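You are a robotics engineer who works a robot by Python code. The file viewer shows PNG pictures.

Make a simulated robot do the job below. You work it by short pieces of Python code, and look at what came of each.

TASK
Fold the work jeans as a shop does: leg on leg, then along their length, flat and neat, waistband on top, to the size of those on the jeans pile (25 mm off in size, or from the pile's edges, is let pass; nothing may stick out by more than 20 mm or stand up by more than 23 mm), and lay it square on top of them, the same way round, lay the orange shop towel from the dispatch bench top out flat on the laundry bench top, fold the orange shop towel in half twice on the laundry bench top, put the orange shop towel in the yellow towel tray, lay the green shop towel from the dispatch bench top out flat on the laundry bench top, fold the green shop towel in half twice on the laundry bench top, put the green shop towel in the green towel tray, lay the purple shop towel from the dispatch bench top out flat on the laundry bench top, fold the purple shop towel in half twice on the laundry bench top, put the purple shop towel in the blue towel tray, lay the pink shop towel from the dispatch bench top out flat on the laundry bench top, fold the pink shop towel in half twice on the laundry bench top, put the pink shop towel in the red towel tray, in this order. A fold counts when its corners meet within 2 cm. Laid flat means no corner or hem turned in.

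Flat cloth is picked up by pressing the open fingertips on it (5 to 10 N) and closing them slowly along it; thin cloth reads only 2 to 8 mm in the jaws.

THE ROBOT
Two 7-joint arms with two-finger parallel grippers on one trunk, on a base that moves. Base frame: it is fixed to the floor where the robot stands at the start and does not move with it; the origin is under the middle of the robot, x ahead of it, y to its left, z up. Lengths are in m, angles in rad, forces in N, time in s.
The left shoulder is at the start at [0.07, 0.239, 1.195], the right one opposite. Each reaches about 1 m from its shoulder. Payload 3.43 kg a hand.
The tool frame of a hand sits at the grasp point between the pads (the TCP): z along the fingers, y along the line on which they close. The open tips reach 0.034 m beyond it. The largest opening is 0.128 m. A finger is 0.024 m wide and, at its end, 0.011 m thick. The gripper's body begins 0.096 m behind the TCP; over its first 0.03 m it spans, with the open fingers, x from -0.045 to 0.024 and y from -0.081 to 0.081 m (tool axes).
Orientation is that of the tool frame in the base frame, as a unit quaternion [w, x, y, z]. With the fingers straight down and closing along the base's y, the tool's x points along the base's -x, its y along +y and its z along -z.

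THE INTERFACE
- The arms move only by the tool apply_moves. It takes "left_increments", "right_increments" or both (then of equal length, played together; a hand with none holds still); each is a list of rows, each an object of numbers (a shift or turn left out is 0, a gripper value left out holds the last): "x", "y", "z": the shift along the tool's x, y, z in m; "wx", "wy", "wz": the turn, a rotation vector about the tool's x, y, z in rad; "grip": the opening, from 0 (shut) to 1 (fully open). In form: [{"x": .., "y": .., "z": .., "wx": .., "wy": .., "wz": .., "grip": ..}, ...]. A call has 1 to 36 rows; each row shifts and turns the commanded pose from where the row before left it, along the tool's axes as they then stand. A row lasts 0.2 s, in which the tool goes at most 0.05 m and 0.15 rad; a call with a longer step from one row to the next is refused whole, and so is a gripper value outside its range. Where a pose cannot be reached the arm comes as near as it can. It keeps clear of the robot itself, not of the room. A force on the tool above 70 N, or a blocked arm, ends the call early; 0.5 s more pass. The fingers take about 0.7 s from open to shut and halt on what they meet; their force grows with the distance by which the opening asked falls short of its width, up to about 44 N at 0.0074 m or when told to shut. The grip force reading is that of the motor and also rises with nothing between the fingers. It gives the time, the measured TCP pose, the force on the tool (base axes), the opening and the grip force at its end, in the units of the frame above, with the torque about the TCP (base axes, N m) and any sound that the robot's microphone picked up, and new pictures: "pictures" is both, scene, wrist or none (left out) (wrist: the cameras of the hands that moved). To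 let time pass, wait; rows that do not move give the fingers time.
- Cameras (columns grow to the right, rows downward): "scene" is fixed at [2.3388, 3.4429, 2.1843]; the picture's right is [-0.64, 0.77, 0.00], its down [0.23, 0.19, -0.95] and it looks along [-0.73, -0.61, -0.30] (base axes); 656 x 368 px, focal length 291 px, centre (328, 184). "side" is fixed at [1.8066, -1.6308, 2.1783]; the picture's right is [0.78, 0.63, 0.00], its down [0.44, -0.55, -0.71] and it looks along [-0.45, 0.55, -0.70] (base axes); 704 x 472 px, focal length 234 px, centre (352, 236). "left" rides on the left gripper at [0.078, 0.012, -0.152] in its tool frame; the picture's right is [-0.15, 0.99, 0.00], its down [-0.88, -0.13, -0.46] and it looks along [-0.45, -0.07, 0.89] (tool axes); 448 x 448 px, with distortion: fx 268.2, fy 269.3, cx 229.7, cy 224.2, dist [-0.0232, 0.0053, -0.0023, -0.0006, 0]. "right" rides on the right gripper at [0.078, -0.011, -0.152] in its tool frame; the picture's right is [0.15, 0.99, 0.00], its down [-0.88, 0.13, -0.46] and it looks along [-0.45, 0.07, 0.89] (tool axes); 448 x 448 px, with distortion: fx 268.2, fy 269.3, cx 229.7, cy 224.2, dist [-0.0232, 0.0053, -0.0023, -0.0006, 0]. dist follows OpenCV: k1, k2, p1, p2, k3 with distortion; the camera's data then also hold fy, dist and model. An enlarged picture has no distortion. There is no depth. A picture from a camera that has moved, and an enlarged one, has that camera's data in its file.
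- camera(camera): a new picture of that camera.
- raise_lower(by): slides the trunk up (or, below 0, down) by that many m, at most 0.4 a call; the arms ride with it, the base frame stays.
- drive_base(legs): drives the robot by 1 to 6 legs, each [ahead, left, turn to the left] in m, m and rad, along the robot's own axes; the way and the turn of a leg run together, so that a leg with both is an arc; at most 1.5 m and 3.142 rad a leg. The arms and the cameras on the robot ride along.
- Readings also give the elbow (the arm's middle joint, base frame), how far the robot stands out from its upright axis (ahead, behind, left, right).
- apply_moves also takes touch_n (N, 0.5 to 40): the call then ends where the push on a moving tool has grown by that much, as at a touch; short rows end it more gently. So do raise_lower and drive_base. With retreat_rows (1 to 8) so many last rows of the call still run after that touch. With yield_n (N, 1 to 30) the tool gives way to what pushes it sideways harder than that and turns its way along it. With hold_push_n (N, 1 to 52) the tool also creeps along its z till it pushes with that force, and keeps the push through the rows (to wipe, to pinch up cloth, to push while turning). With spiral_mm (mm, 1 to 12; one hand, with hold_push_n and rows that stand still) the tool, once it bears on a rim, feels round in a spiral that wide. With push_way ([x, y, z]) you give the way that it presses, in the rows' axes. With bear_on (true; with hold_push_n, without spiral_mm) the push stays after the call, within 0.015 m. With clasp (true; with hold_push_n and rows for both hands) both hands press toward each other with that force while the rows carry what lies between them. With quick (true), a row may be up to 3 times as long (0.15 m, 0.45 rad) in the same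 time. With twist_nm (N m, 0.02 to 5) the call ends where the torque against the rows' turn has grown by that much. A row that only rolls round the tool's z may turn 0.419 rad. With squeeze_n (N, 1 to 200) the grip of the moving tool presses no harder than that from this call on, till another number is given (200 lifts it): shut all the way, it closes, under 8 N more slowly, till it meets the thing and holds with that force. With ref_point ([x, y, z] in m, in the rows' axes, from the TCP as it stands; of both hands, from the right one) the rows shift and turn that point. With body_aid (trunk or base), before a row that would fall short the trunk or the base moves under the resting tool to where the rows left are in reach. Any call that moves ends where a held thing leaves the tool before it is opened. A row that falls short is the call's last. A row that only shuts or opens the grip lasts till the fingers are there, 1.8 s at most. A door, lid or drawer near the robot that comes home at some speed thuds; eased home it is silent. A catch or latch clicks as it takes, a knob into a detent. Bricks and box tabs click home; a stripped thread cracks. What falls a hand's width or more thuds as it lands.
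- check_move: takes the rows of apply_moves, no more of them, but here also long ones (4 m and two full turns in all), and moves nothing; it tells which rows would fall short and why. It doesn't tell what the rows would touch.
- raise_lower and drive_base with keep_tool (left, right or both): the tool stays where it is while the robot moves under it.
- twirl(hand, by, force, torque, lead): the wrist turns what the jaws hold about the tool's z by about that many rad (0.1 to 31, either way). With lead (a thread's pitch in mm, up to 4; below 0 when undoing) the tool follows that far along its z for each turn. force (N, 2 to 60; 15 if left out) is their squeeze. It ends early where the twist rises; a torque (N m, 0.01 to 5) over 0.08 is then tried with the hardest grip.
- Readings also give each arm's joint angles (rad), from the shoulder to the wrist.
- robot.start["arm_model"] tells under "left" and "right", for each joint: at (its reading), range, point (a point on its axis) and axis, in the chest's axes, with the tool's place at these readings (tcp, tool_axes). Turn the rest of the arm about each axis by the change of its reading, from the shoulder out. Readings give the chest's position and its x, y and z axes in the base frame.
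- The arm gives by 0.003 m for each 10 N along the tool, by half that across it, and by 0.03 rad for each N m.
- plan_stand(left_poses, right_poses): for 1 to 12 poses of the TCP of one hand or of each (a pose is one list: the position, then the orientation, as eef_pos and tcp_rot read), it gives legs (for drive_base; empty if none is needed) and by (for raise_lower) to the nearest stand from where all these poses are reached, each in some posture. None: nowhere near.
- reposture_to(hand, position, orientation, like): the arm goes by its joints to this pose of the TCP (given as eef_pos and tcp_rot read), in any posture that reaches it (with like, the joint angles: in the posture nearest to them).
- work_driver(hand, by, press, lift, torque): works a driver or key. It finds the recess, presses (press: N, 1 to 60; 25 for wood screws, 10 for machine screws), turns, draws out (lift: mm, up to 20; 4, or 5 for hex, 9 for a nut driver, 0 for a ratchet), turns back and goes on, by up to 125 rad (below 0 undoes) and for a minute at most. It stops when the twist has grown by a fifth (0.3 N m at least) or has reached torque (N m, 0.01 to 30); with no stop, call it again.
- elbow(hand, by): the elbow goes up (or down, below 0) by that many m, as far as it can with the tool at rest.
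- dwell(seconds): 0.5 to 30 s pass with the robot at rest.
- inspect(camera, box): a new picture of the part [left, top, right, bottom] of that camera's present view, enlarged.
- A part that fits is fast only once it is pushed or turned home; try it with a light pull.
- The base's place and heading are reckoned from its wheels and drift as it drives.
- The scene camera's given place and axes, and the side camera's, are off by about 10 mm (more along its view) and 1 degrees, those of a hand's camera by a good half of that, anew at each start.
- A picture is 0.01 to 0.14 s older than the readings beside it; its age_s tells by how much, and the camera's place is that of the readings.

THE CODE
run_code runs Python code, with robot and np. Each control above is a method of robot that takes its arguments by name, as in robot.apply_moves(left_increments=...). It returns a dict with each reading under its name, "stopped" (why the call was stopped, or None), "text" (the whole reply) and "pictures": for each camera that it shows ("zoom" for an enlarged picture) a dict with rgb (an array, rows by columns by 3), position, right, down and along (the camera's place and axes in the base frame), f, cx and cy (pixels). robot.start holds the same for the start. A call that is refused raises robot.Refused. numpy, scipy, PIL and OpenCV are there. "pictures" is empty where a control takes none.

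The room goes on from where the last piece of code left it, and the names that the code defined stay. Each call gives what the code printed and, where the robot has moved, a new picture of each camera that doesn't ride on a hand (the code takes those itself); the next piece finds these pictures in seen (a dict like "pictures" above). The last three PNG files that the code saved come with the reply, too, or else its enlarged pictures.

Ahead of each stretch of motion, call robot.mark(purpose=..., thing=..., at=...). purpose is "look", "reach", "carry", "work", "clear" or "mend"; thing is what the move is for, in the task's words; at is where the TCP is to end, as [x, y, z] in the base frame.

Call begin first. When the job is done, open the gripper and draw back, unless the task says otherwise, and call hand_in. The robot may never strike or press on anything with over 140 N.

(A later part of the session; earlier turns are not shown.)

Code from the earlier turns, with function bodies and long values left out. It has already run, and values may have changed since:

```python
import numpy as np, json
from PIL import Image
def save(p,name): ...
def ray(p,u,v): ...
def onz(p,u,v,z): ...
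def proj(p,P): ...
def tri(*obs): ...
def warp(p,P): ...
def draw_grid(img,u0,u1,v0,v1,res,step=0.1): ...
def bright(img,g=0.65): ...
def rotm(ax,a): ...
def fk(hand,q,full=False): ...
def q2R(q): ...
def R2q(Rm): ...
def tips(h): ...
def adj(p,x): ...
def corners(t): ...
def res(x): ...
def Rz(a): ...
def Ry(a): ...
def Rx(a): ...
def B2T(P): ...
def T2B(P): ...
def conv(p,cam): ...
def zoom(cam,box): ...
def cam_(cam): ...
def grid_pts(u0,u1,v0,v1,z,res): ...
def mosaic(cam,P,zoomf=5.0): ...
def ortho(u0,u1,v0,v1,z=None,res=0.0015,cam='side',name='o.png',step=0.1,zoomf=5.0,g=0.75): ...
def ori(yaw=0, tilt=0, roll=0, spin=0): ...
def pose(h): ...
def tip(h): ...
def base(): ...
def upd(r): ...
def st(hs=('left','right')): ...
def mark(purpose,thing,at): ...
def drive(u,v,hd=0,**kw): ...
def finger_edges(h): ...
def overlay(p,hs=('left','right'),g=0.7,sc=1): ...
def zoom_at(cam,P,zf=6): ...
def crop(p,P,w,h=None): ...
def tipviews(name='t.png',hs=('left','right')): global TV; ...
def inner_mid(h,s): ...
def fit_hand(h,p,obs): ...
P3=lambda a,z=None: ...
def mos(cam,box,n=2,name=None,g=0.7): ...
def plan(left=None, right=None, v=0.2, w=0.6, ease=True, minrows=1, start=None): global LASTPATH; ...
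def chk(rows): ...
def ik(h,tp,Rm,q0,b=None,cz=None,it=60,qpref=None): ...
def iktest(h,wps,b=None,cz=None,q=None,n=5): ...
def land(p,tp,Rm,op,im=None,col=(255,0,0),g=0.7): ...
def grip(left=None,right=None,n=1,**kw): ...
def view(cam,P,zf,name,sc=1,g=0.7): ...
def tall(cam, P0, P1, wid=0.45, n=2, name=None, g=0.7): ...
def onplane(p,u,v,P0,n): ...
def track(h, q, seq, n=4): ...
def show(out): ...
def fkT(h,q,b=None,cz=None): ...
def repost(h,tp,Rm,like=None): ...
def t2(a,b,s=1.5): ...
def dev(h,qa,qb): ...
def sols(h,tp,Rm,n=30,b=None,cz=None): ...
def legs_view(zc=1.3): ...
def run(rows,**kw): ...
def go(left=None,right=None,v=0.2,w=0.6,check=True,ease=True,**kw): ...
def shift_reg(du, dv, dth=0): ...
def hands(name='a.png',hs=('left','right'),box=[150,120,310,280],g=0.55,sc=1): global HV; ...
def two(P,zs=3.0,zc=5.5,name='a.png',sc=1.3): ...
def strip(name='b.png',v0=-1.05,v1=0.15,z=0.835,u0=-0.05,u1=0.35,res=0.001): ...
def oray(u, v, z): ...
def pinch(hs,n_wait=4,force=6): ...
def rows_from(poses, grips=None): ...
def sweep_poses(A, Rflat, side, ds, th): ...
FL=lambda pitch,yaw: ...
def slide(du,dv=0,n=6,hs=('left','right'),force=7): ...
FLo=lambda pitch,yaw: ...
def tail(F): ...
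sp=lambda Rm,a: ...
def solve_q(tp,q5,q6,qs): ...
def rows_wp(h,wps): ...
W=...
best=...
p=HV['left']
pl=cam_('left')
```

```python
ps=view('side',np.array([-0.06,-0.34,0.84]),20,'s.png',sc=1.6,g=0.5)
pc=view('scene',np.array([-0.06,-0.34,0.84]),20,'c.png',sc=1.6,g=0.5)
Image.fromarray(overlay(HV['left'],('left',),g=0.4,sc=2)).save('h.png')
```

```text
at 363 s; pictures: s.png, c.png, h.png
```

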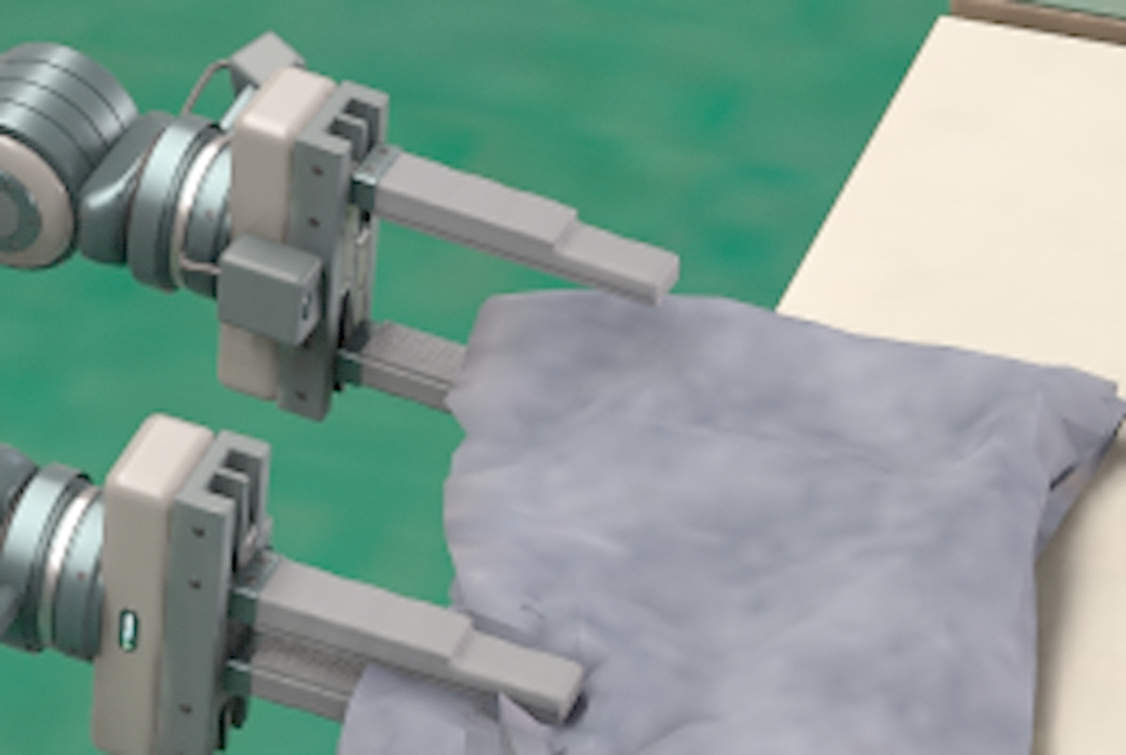

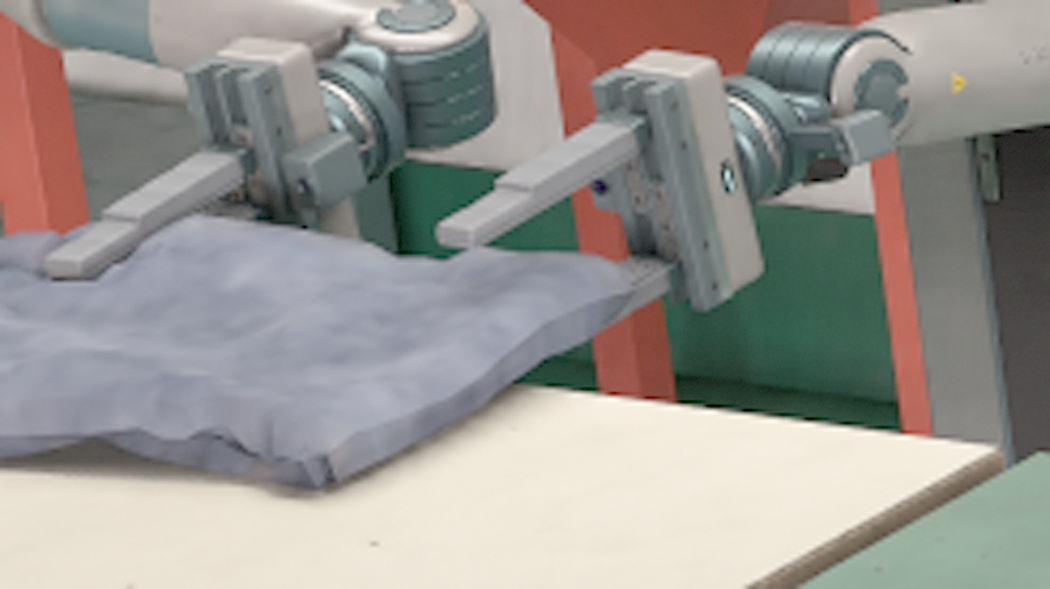

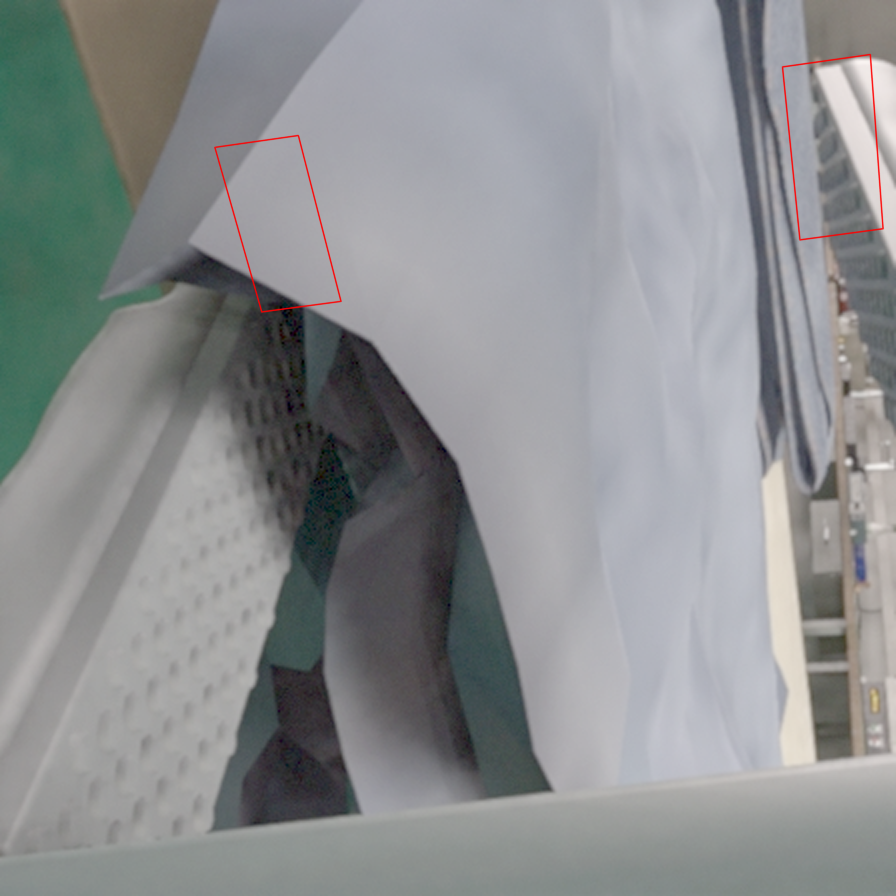

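```python
go(left=[((-0.014,-0.336,0.846),FLo(7,-3),0.03)],v=0.05)
grip(left=0); st()
hands('h.png',box=[100,120,340,360],g=0.45,sc=1.6)
view('side',np.array([-0.02,-0.45,0.81]),8,'s.png',sc=1.6,g=0.55)
```

```text
left tip [-0.016 -0.337  0.847] z [ 0.99 -0.05 -0.12] y [ 0.12 -0.01  0.99] F [ 0.  -0.2 -0.6] open 0.0103 gf 44.1 q [-0.31, -0.13, -0.15, 2.05, -0.24, -0.3, -1.51] elb [-0.62 -0.29  0.85]
right tip [ 0.019 -0.559  0.849] z [ 0.99 -0.   -0.12] y [-0.12 -0.   -0.99] F [-1.4  1.1  0.1] open 0.0127 gf 40.4 q [0.68, 0.5, -1.66, 1.95, -0.8, -1.54, 0.15] elb [-0.27 -0.89  0.96]
base [-0.591 -0.468  0.007] chest z 1.2642 t 364.2
at 364 s; pictures: scene, side, h.png, s.png
```

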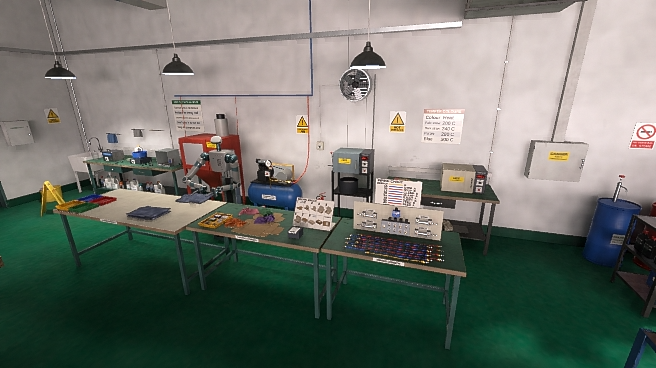

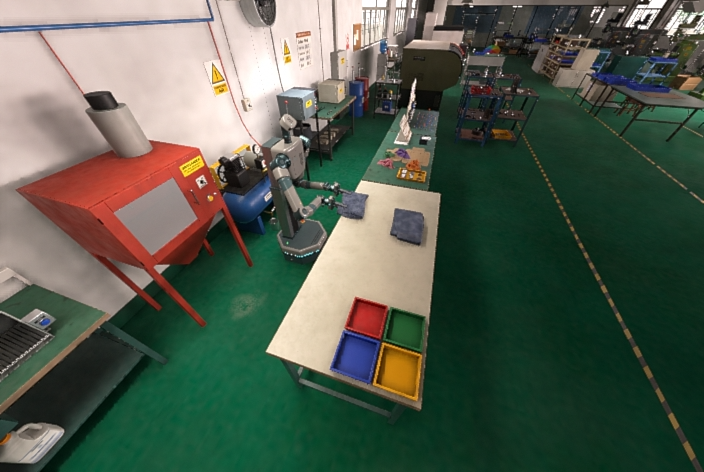

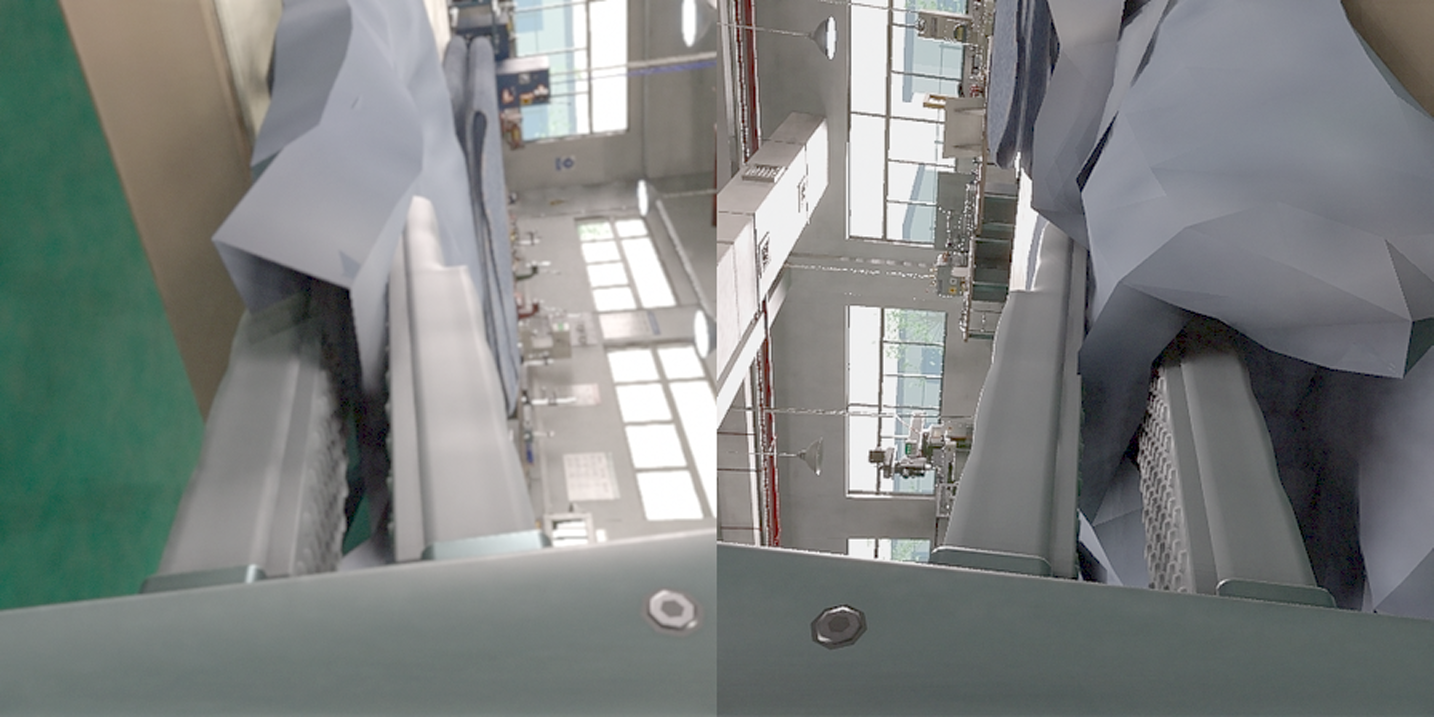

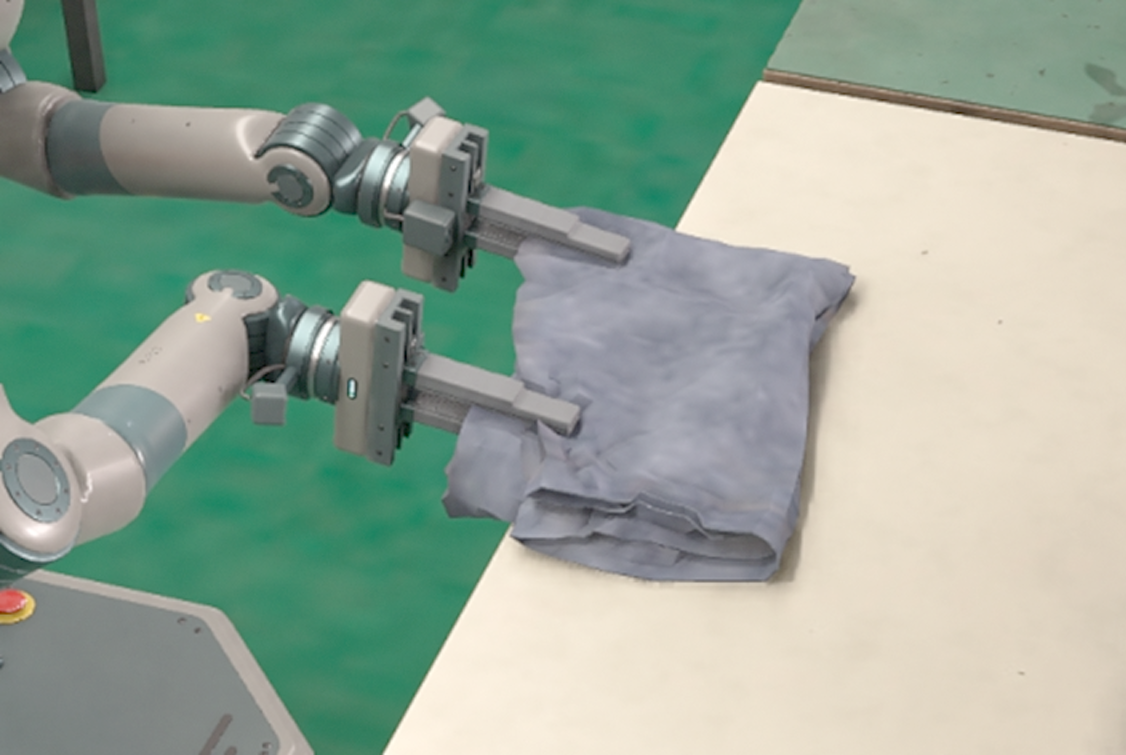

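```python
mark('mend','work jeans',(-0.13,-0.565,0.80))
go(right=[((0.019,-0.559,0.861),FL(7,0),0.04),((-0.03,-0.559,0.864),FL(6,0),0.05),((-0.11,-0.559,0.855),FL(3,0),0.085),((-0.135,-0.562,0.825),FL(1,0),0.12),((-0.125,-0.565,0.798),FL(0,0),0.128)],v=0.12)
st()
hands('h.png',box=[0,0,448,448],g=0.5,sc=1.6)
view('side',np.array([-0.02,-0.45,0.81]),8,'s.png',sc=1.6,g=0.55)
```

```text
left tip [-0.016 -0.337  0.847] z [ 0.99 -0.05 -0.12] y [ 0.12 -0.01  0.99] F [-1.4 -0.9  0.3] open 0.0103 gf 43.9 q [-0.31, -0.13, -0.15, 2.05, -0.24, -0.3, -1.51] elb [-0.62 -0.3   0.85]
right tip [-0.123 -0.569  0.796] z [ 1. -0. -0.] y [-0.  0. -1.] F [-0.2 -0.2 -0.3] open 0.1254 gf 0.2 q [0.4, 0.5, -1.76, 1.9, -1.23, -1.68, 0.23] elb [-0.37 -0.89  0.9 ]
base [-0.591 -0.468  0.007] chest z 1.2646 t 367.6
at 368 s; pictures: scene, side, h.png, s.png
```

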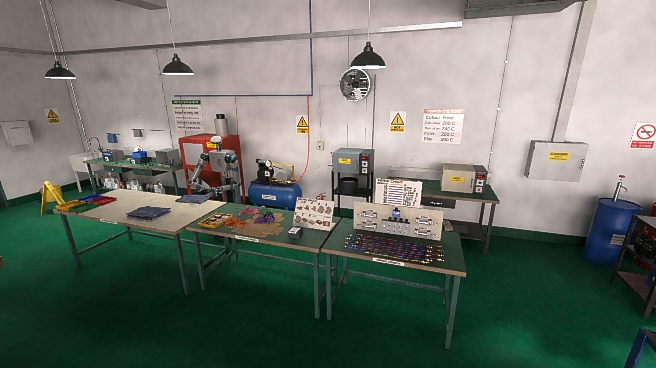

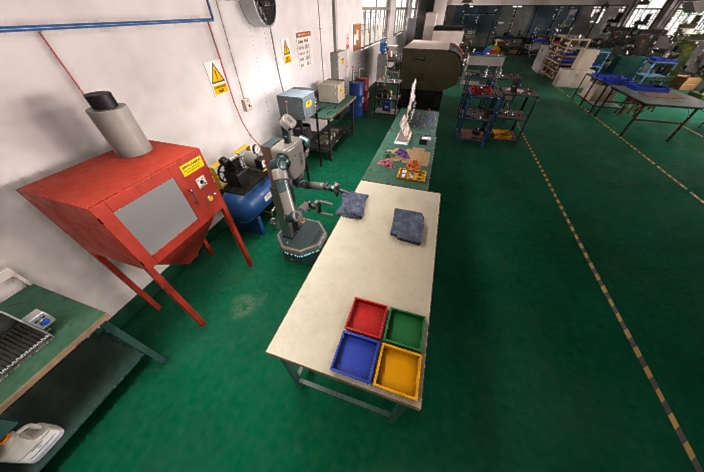

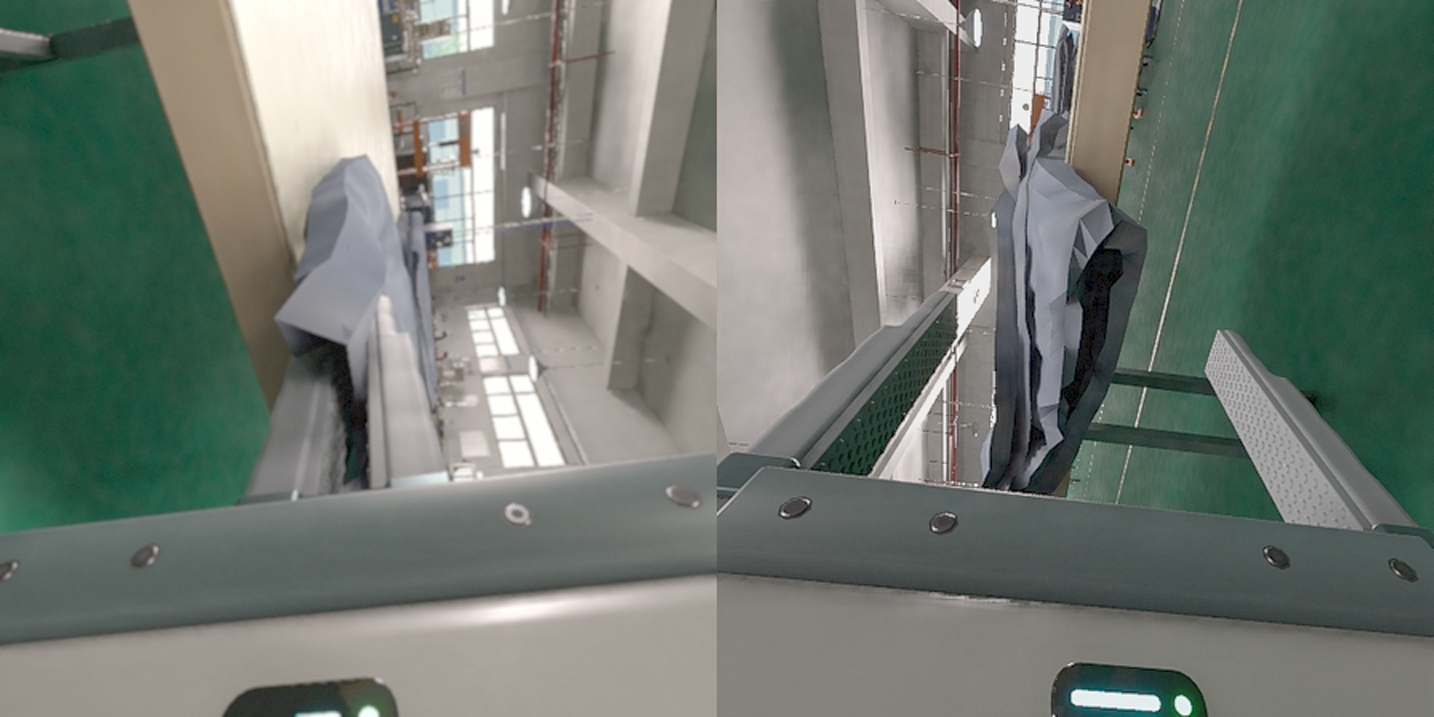

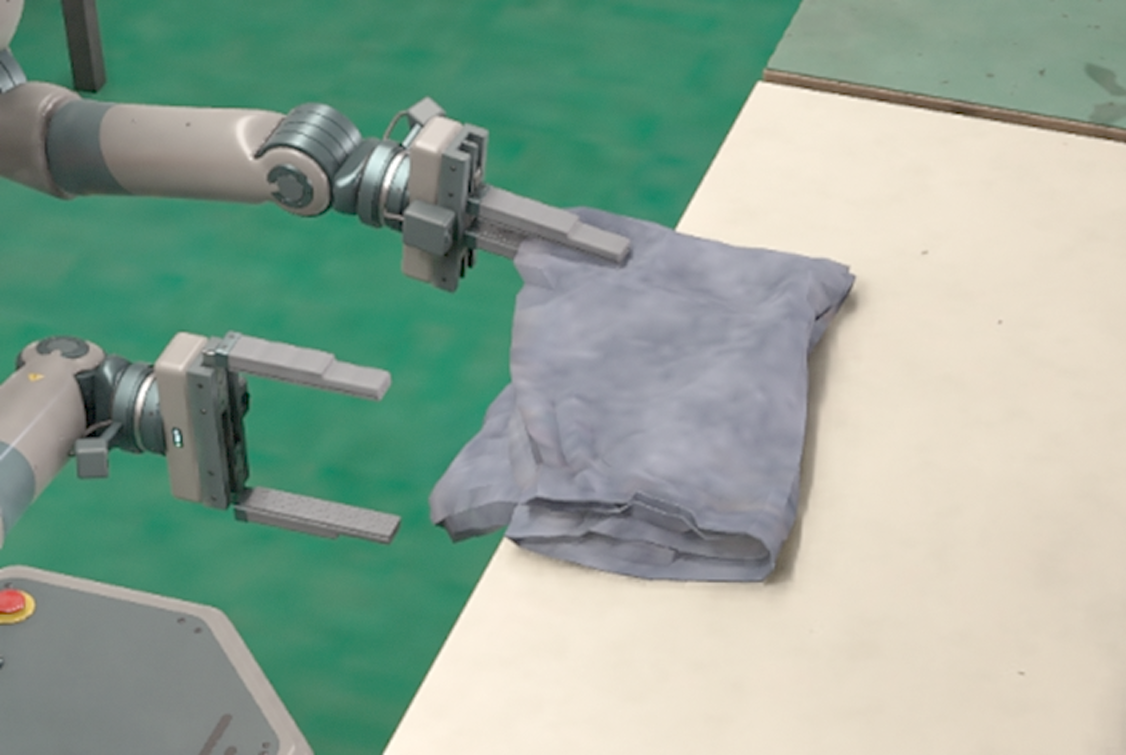

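```python
p=HV['right']
for px,u_ in [((995,250),-0.03),((992,350),-0.05),((1145,240),-0.07),((1115,375),-0.07)]:
    o,d=ray(p,(px[0]-717)/1.6,px[1]/1.6); print(np.round(o+d*(u_-o[0])/d[0],3))
mark('reach','work jeans',(0.02,-0.562,0.848))
go(right=[((-0.06,-0.564,0.808),FL(0,0),0.128),((0.0,-0.562,0.812),FL(0,0),0.128),((-0.004,-0.562,0.83),FL(1,0),0.128),((-0.016,-0.562,0.85),FL(3,0),0.118),((-0.016,-0.562,0.872),FL(5,0),0.07)],v=[0.14,0.12,0.06,0.06,0.06])
st(['right'])
hands('h.png',hs=('right',),box=[0,0,448,448],g=0.5,sc=1.6)
view('side',np.array([-0.02,-0.45,0.81]),8,'s.png',sc=1.6,g=0.55)
```

```text
[-0.03  -0.577  0.858]
[-0.05  -0.513  0.853]
[-0.07  -0.605  0.767]
[-0.07  -0.516  0.768]
right tip [-0.018 -0.558  0.873] z [ 1.    0.   -0.08] y [-0.08 -0.01 -1.  ] F [-0.1  1.  -1.3] open 0.0705 gf 0.7 q [0.6, 0.52, -1.63, 2.05, -0.91, -1.59, 0.05] elb [-0.3  -0.89  0.94]
base [-0.591 -0.468  0.007] chest z 1.2645 t 370.4
at 371 s; pictures: scene, side, h.png, s.png
```

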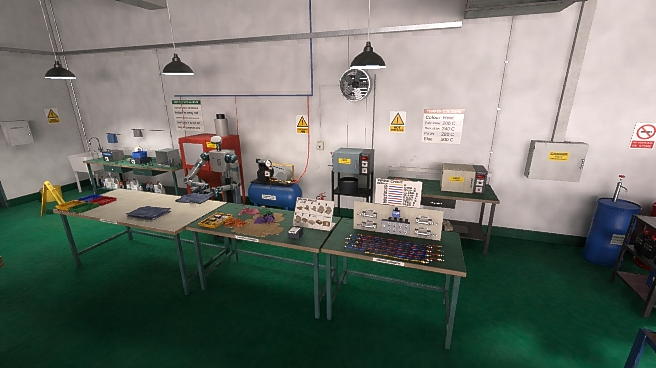

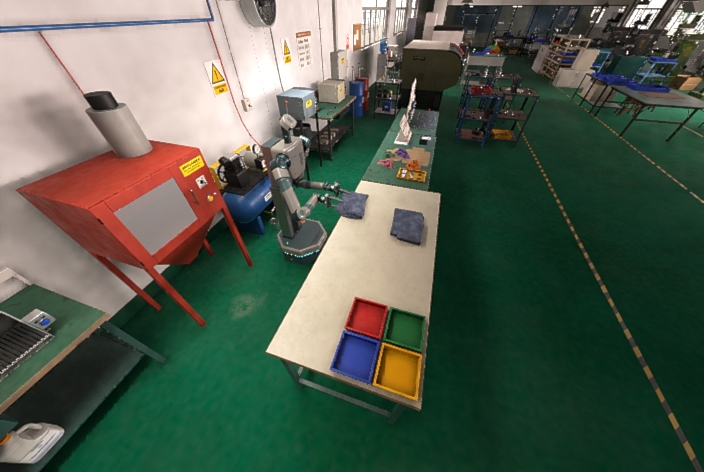

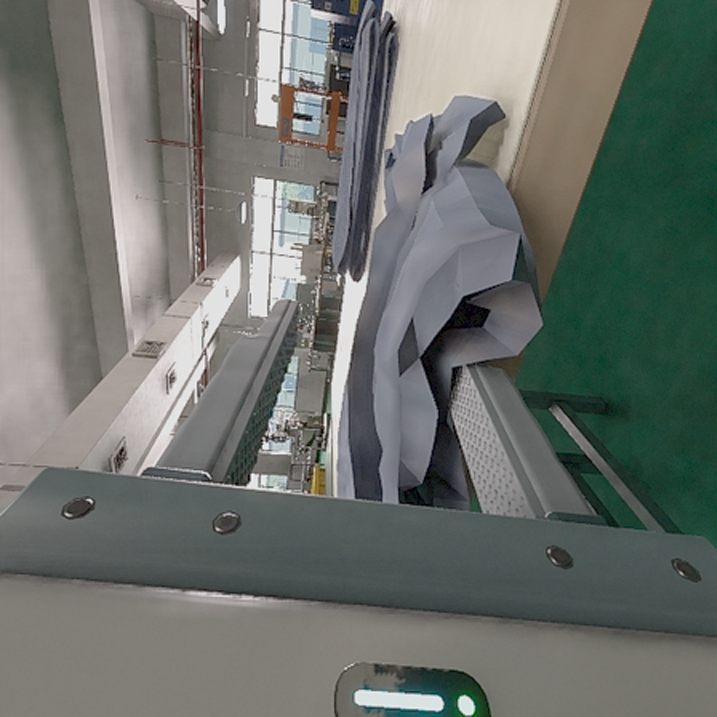

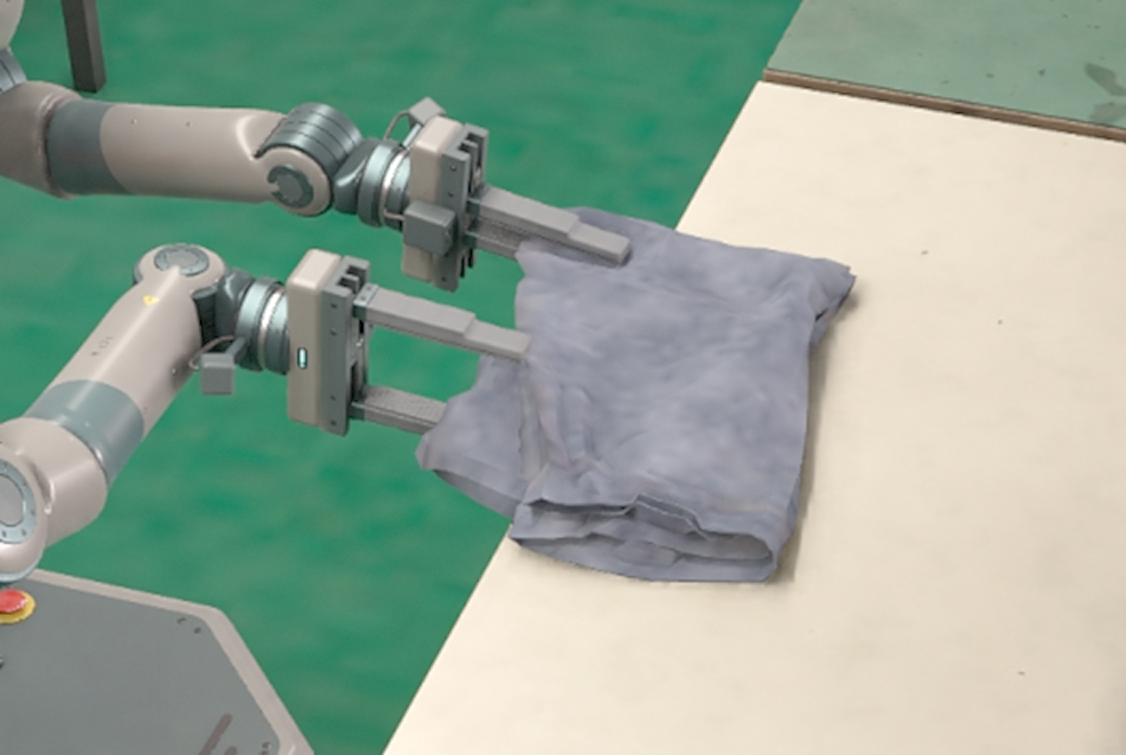

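```python
st()
go(right=[((0.024,-0.56,0.871),FL(7,0),0.066)],v=0.08)
st(['right'])
hands('h.png',hs=('right',),box=[0,0,448,448],g=0.5,sc=1.6)
view('side',np.array([-0.02,-0.45,0.81]),8,'s.png',sc=1.6,g=0.55)
```

```text
left tip [-0.016 -0.337  0.847] z [ 0.99 -0.05 -0.12] y [ 0.12 -0.01  0.99] F [-0.3  0.1 -0.5] open 0.0103 gf 44.2 q [-0.31, -0.13, -0.15, 2.05, -0.24, -0.3, -1.51] elb [-0.62 -0.3   0.85]
right tip [-0.018 -0.558  0.873] z [ 1.    0.   -0.08] y [-0.08 -0.01 -1.  ] F [-0.1  1.  -1.3] open 0.0705 gf 0.7 q [0.6, 0.52, -1.63, 2.05, -0.91, -1.59, 0.05] elb [-0.3  -0.89  0.94]
base [-0.591 -0.468  0.007] chest z 1.2645 t 370.4
right tip [ 0.025 -0.56   0.872] z [ 0.99  0.   -0.12] y [-0.12  0.01 -0.99] F [-1.5  1.5 -1.3] open 0.0666 gf 0.3 q [0.66, 0.52, -1.58, 2.0, -0.79, -1.52, 0.08] elb [-0.28 -0.89  0.96]
base [-0.591 -0.468  0.007] chest z 1.2642 t 372.0
at 372 s; pictures: scene, side, h.png, s.png
```

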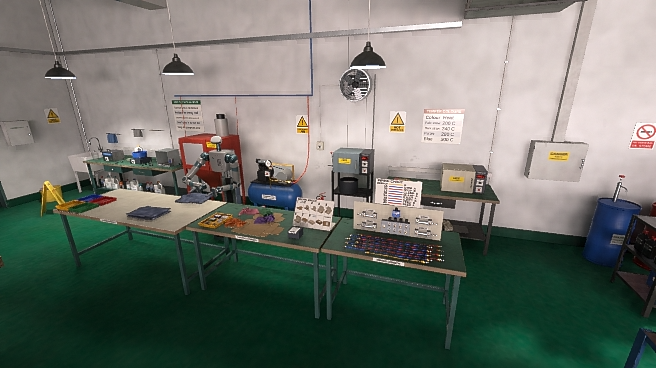

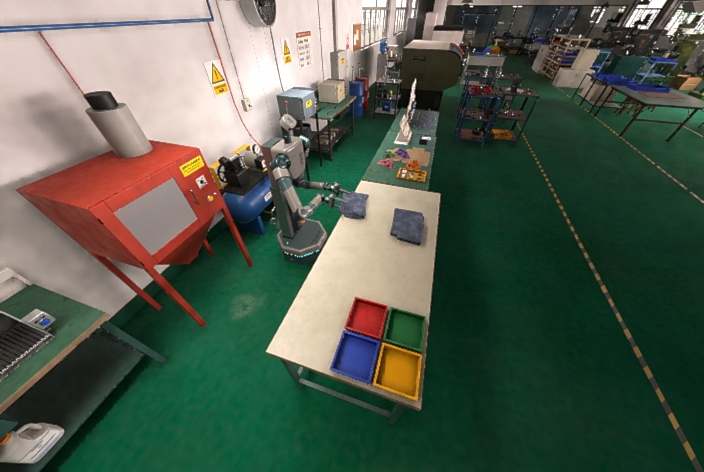

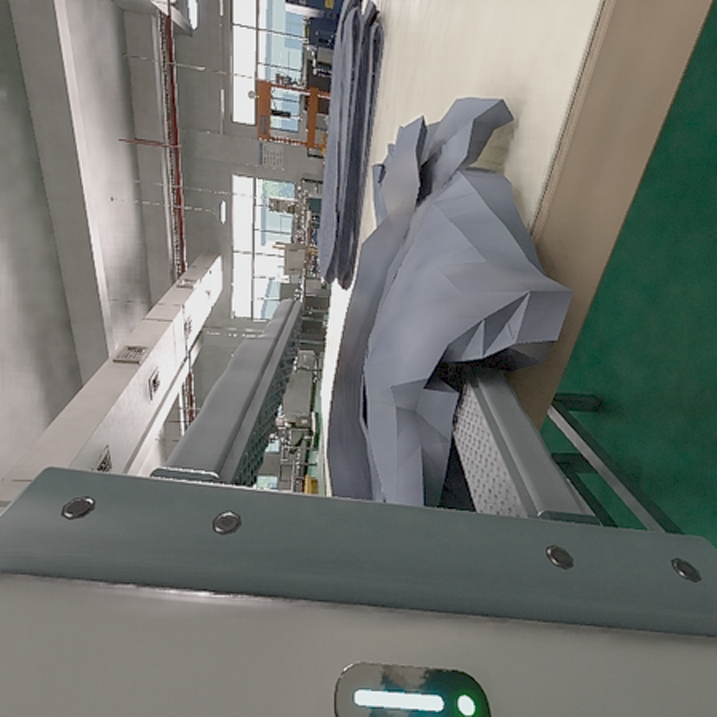

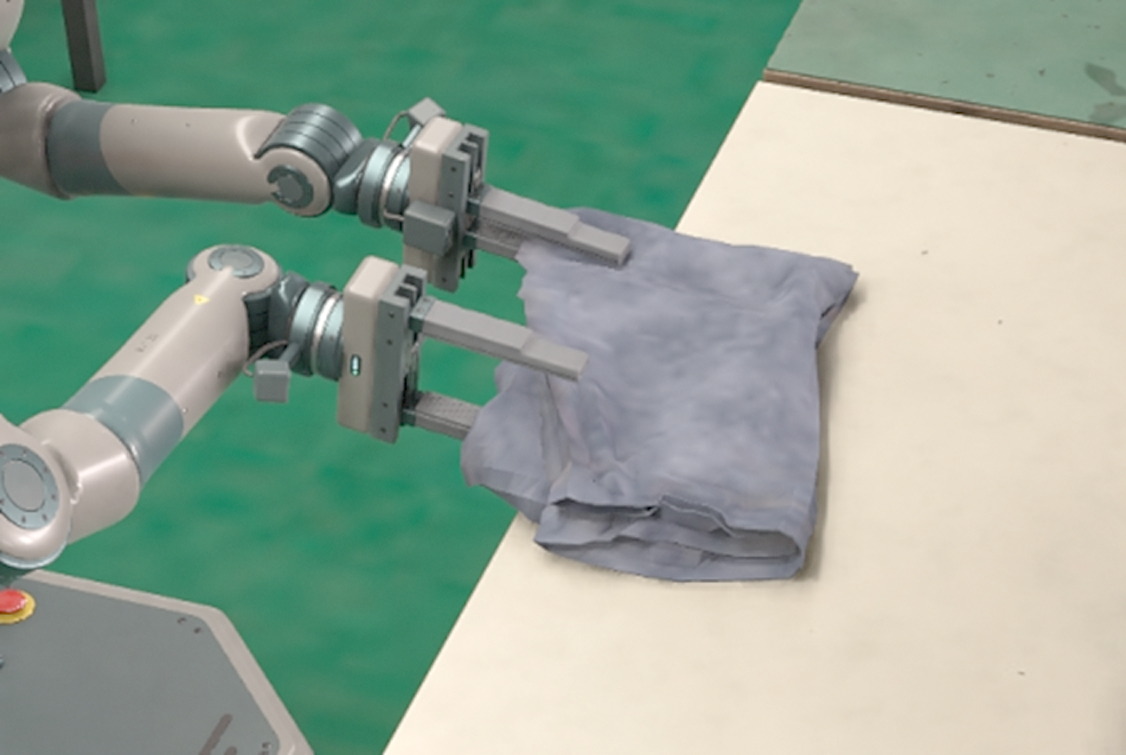

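```python
go(right=[((0.03,-0.558,0.854),FL(7,0),0.034)],v=0.05)
grip(right=0); st()
hands('h.png',hs=('right',),box=[100,100,360,360],g=0.5,sc=1.6)
view('side',np.array([-0.02,-0.45,0.81]),8,'s.png',sc=1.6,g=0.55)
ortho(-0.15,0.8,-0.9,-0.2,z=0.855,res=0.001,name='o.png')
```

```text
left tip [-0.014 -0.337  0.846] z [ 0.99 -0.05 -0.12] y [ 0.12 -0.01  0.99] F [ 0.6 -1.5 -1. ] open 0.0102 gf 44.2 q [-0.31, -0.14, -0.15, 2.05, -0.24, -0.3, -1.51] elb [-0.62 -0.29  0.85]
right tip [ 0.029 -0.559  0.854] z [ 0.99 -0.   -0.12] y [-0.12  0.   -0.99] F [-1.  -0.1  0.2] open 0.0127 gf 44.2 q [0.65, 0.5, -1.58, 1.94, -0.82, -1.5, 0.11] elb [-0.28 -0.89  0.95]
base [-0.591 -0.468  0.007] chest z 1.2642 t 374.4
at 375 s; pictures: scene, side, h.png, s.png, o.png
```

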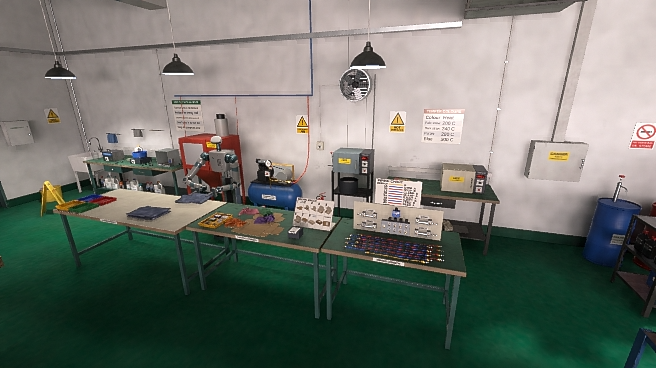

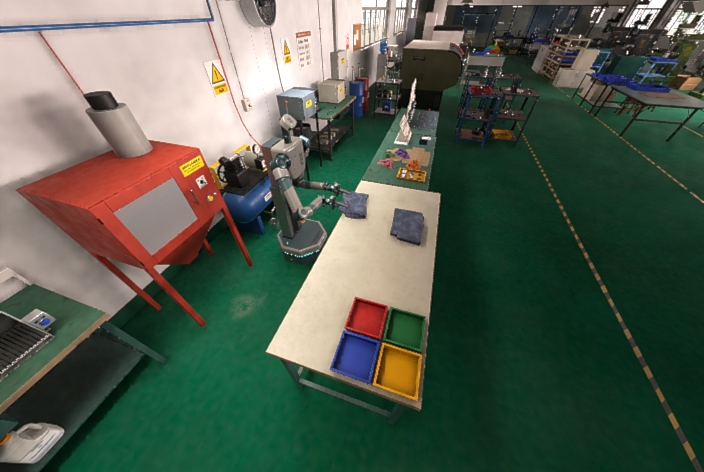

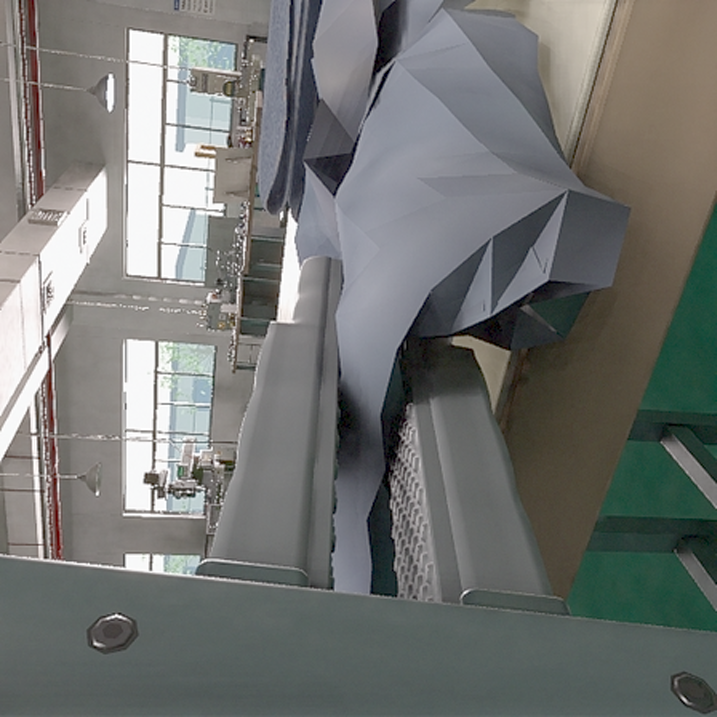

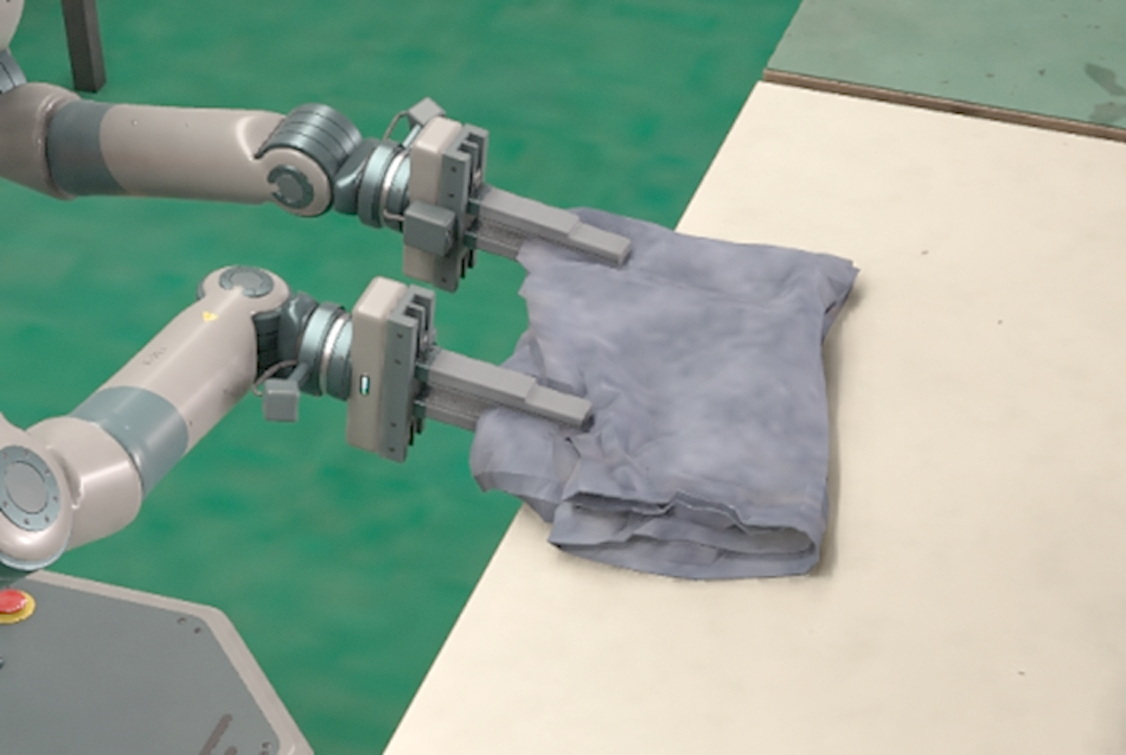

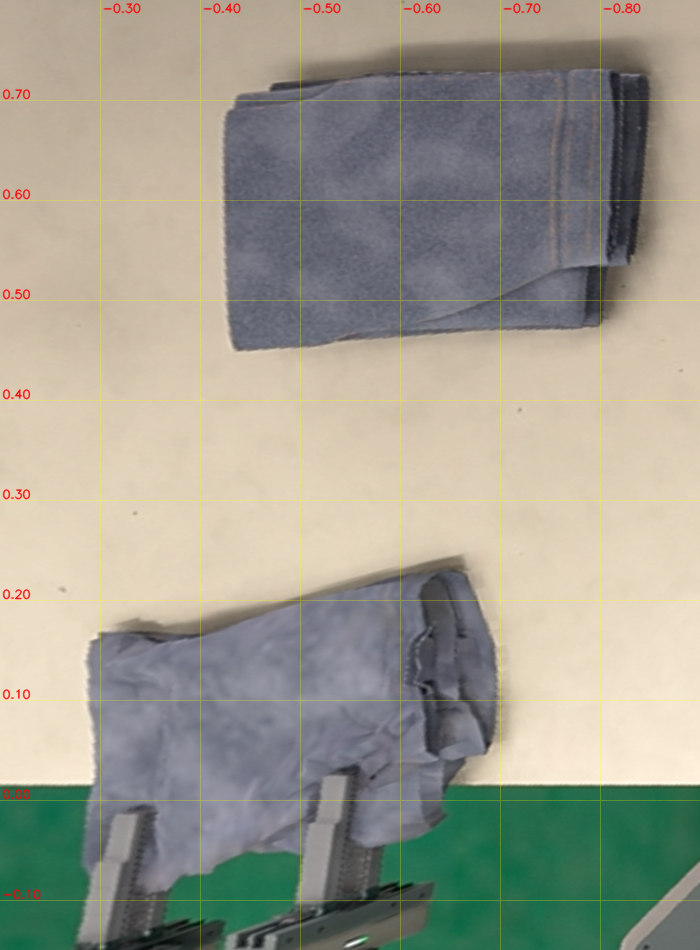

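```python
mark('carry','work jeans',(0.525,-0.6,0.885))
go(left=[((0.0,-0.337,0.89),FLo(12,-3),None),((0.03,-0.337,0.96),FLo(20,-3),None)],right=[((0.022,-0.561,0.893),FL(12,-3),None),((0.035,-0.563,0.962),FL(20,-6),None)],v=0.1)
st()
hands('h.png',box=[0,0,448,448],g=0.5,sc=1.4)
two(np.array([0.08,-0.45,0.9]),zs=6,zc=10)
```

```text
left tip [ 0.029 -0.339  0.96 ] z [ 0.94 -0.05 -0.34] y [ 0.34 -0.02  0.94] F [-0.2 -1.5 -0.9] open 0.0096 gf 44.7 q [0.0, -0.11, -0.23, 2.32, -0.22, -1.12, -1.52] elb [-0.49 -0.29  0.84]
right tip [ 0.036 -0.562  0.961] z [ 0.93 -0.1  -0.34] y [-0.34  0.03 -0.94] F [ 0.8  1.5 -4. ] open 0.0127 gf 44.5 q [0.8, 0.45, -1.38, 2.22, -0.36, -1.81, -0.2] elb [-0.23 -0.86  0.99]
base [-0.591 -0.468  0.007] chest z 1.2638 t 376.7
at 377 s; pictures: scene, side, h.png, a.png
```

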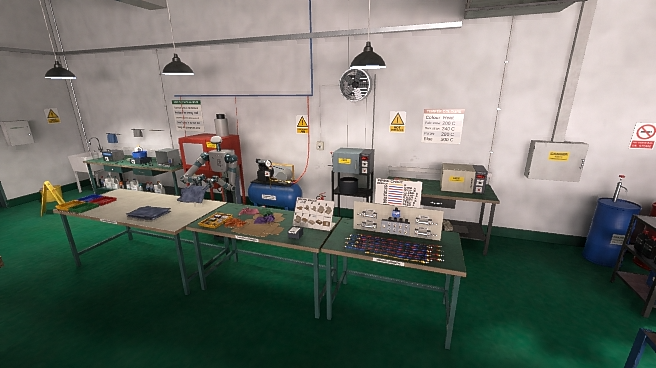

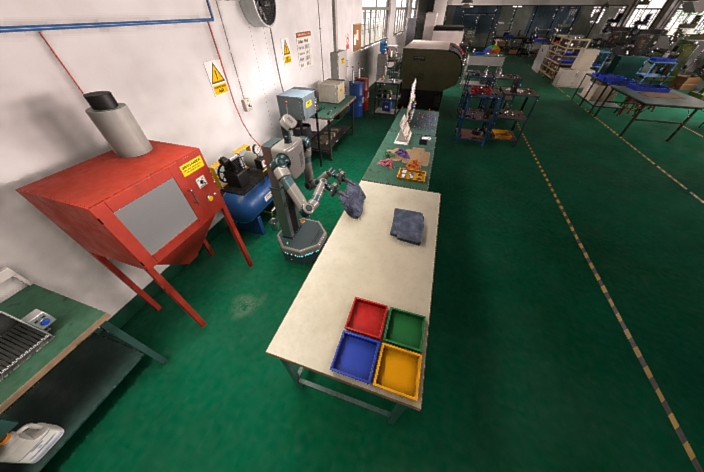

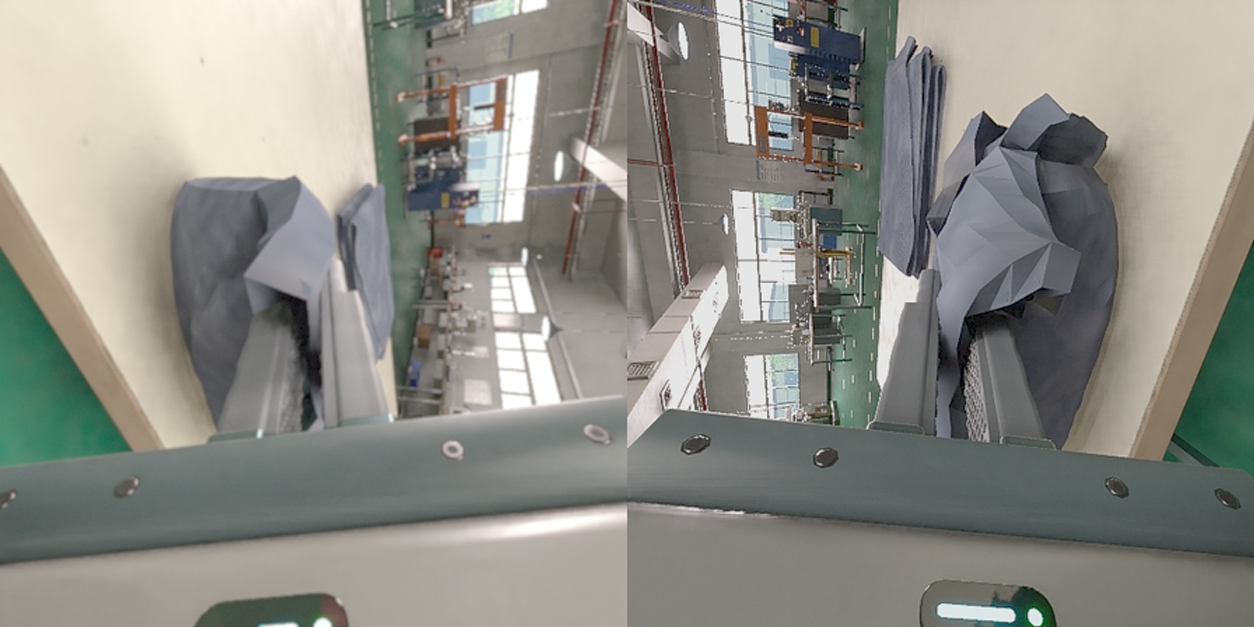

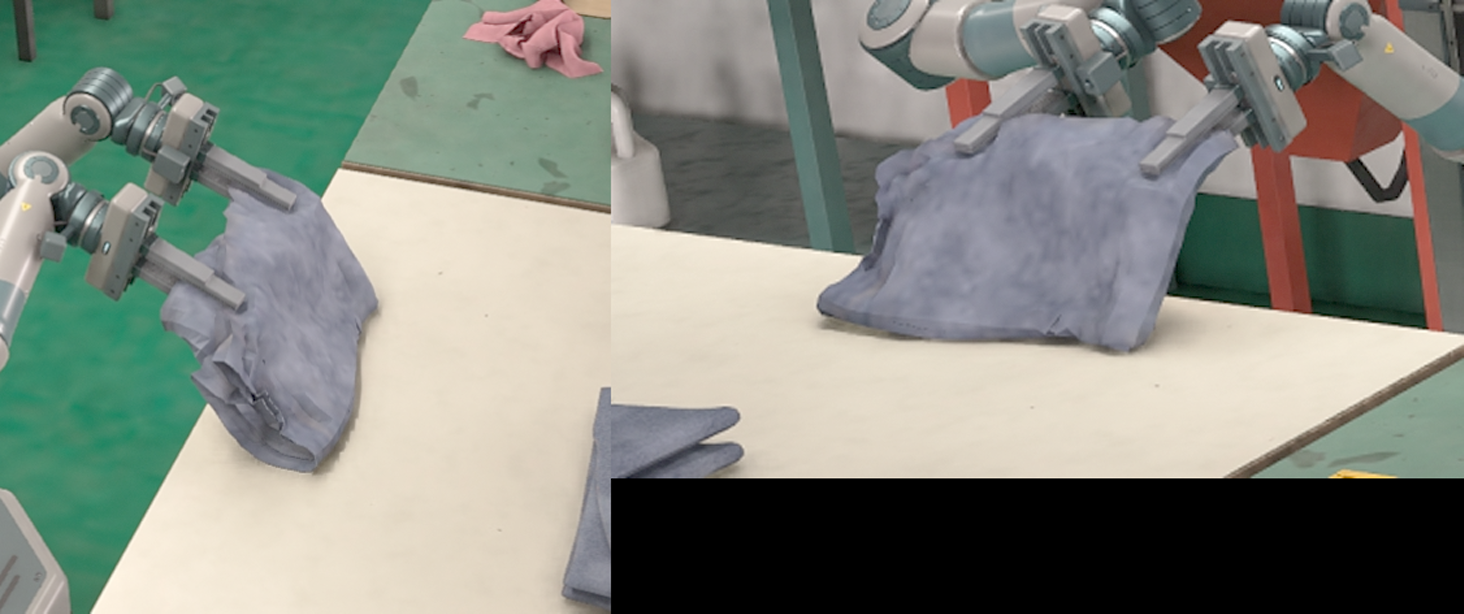

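```python
upd(robot.raise_lower(by=0.06))
go(left=[((0.06,-0.337,1.06),FLo(22,-3),None),((0.16,-0.337,1.09),FLo(22,-3),None)],right=[((0.064,-0.563,1.062),FL(22,-6),None),((0.163,-0.563,1.092),FL(22,-7),None)],v=0.12)
st()
for u_,z_,p_ in ((0.43,1.07,22),(0.42,1.05,25),(0.40,1.05,30)):
    print(u_,chk(plan(left=[((u_,-0.337,z_),FLo(p_,-3),None),((0.23,-0.337,0.885),FLo(10,-3),None)],right=[((u_,-0.563,z_),FL(p_,-7),None),((0.23,-0.563,0.885),FL(10,-7),None)]))['text'][:200])
two(np.array([0.2,-0.45,0.98]),zs=6,zc=10)
```

```text
left tip [ 0.161 -0.336  1.092] z [ 0.93 -0.05 -0.37] y [ 0.37 -0.02  0.93] F [-1.1 -3.  -1.5] open 0.0095 gf 43.7 q [0.4, -0.14, -0.15, 2.06, -0.16, -1.29, -1.54] elb [-0.33 -0.3   0.95]
right tip [ 0.163 -0.563  1.093] z [ 0.92 -0.11 -0.38] y [-0.38  0.05 -0.93] F [ 0.6  3.8 -4.6] open 0.0127 gf 44.0 q [0.99, 0.4, -1.19, 1.98, -0.08, -1.64, -0.29] elb [-0.17 -0.85  1.11]
base [-0.591 -0.468  0.007] chest z 1.3245 t 381.2
0.43 every row is in reach
0.42 every row is in reach
0.4 every row is in reach
at 382 s; pictures: scene, side, a.png
```

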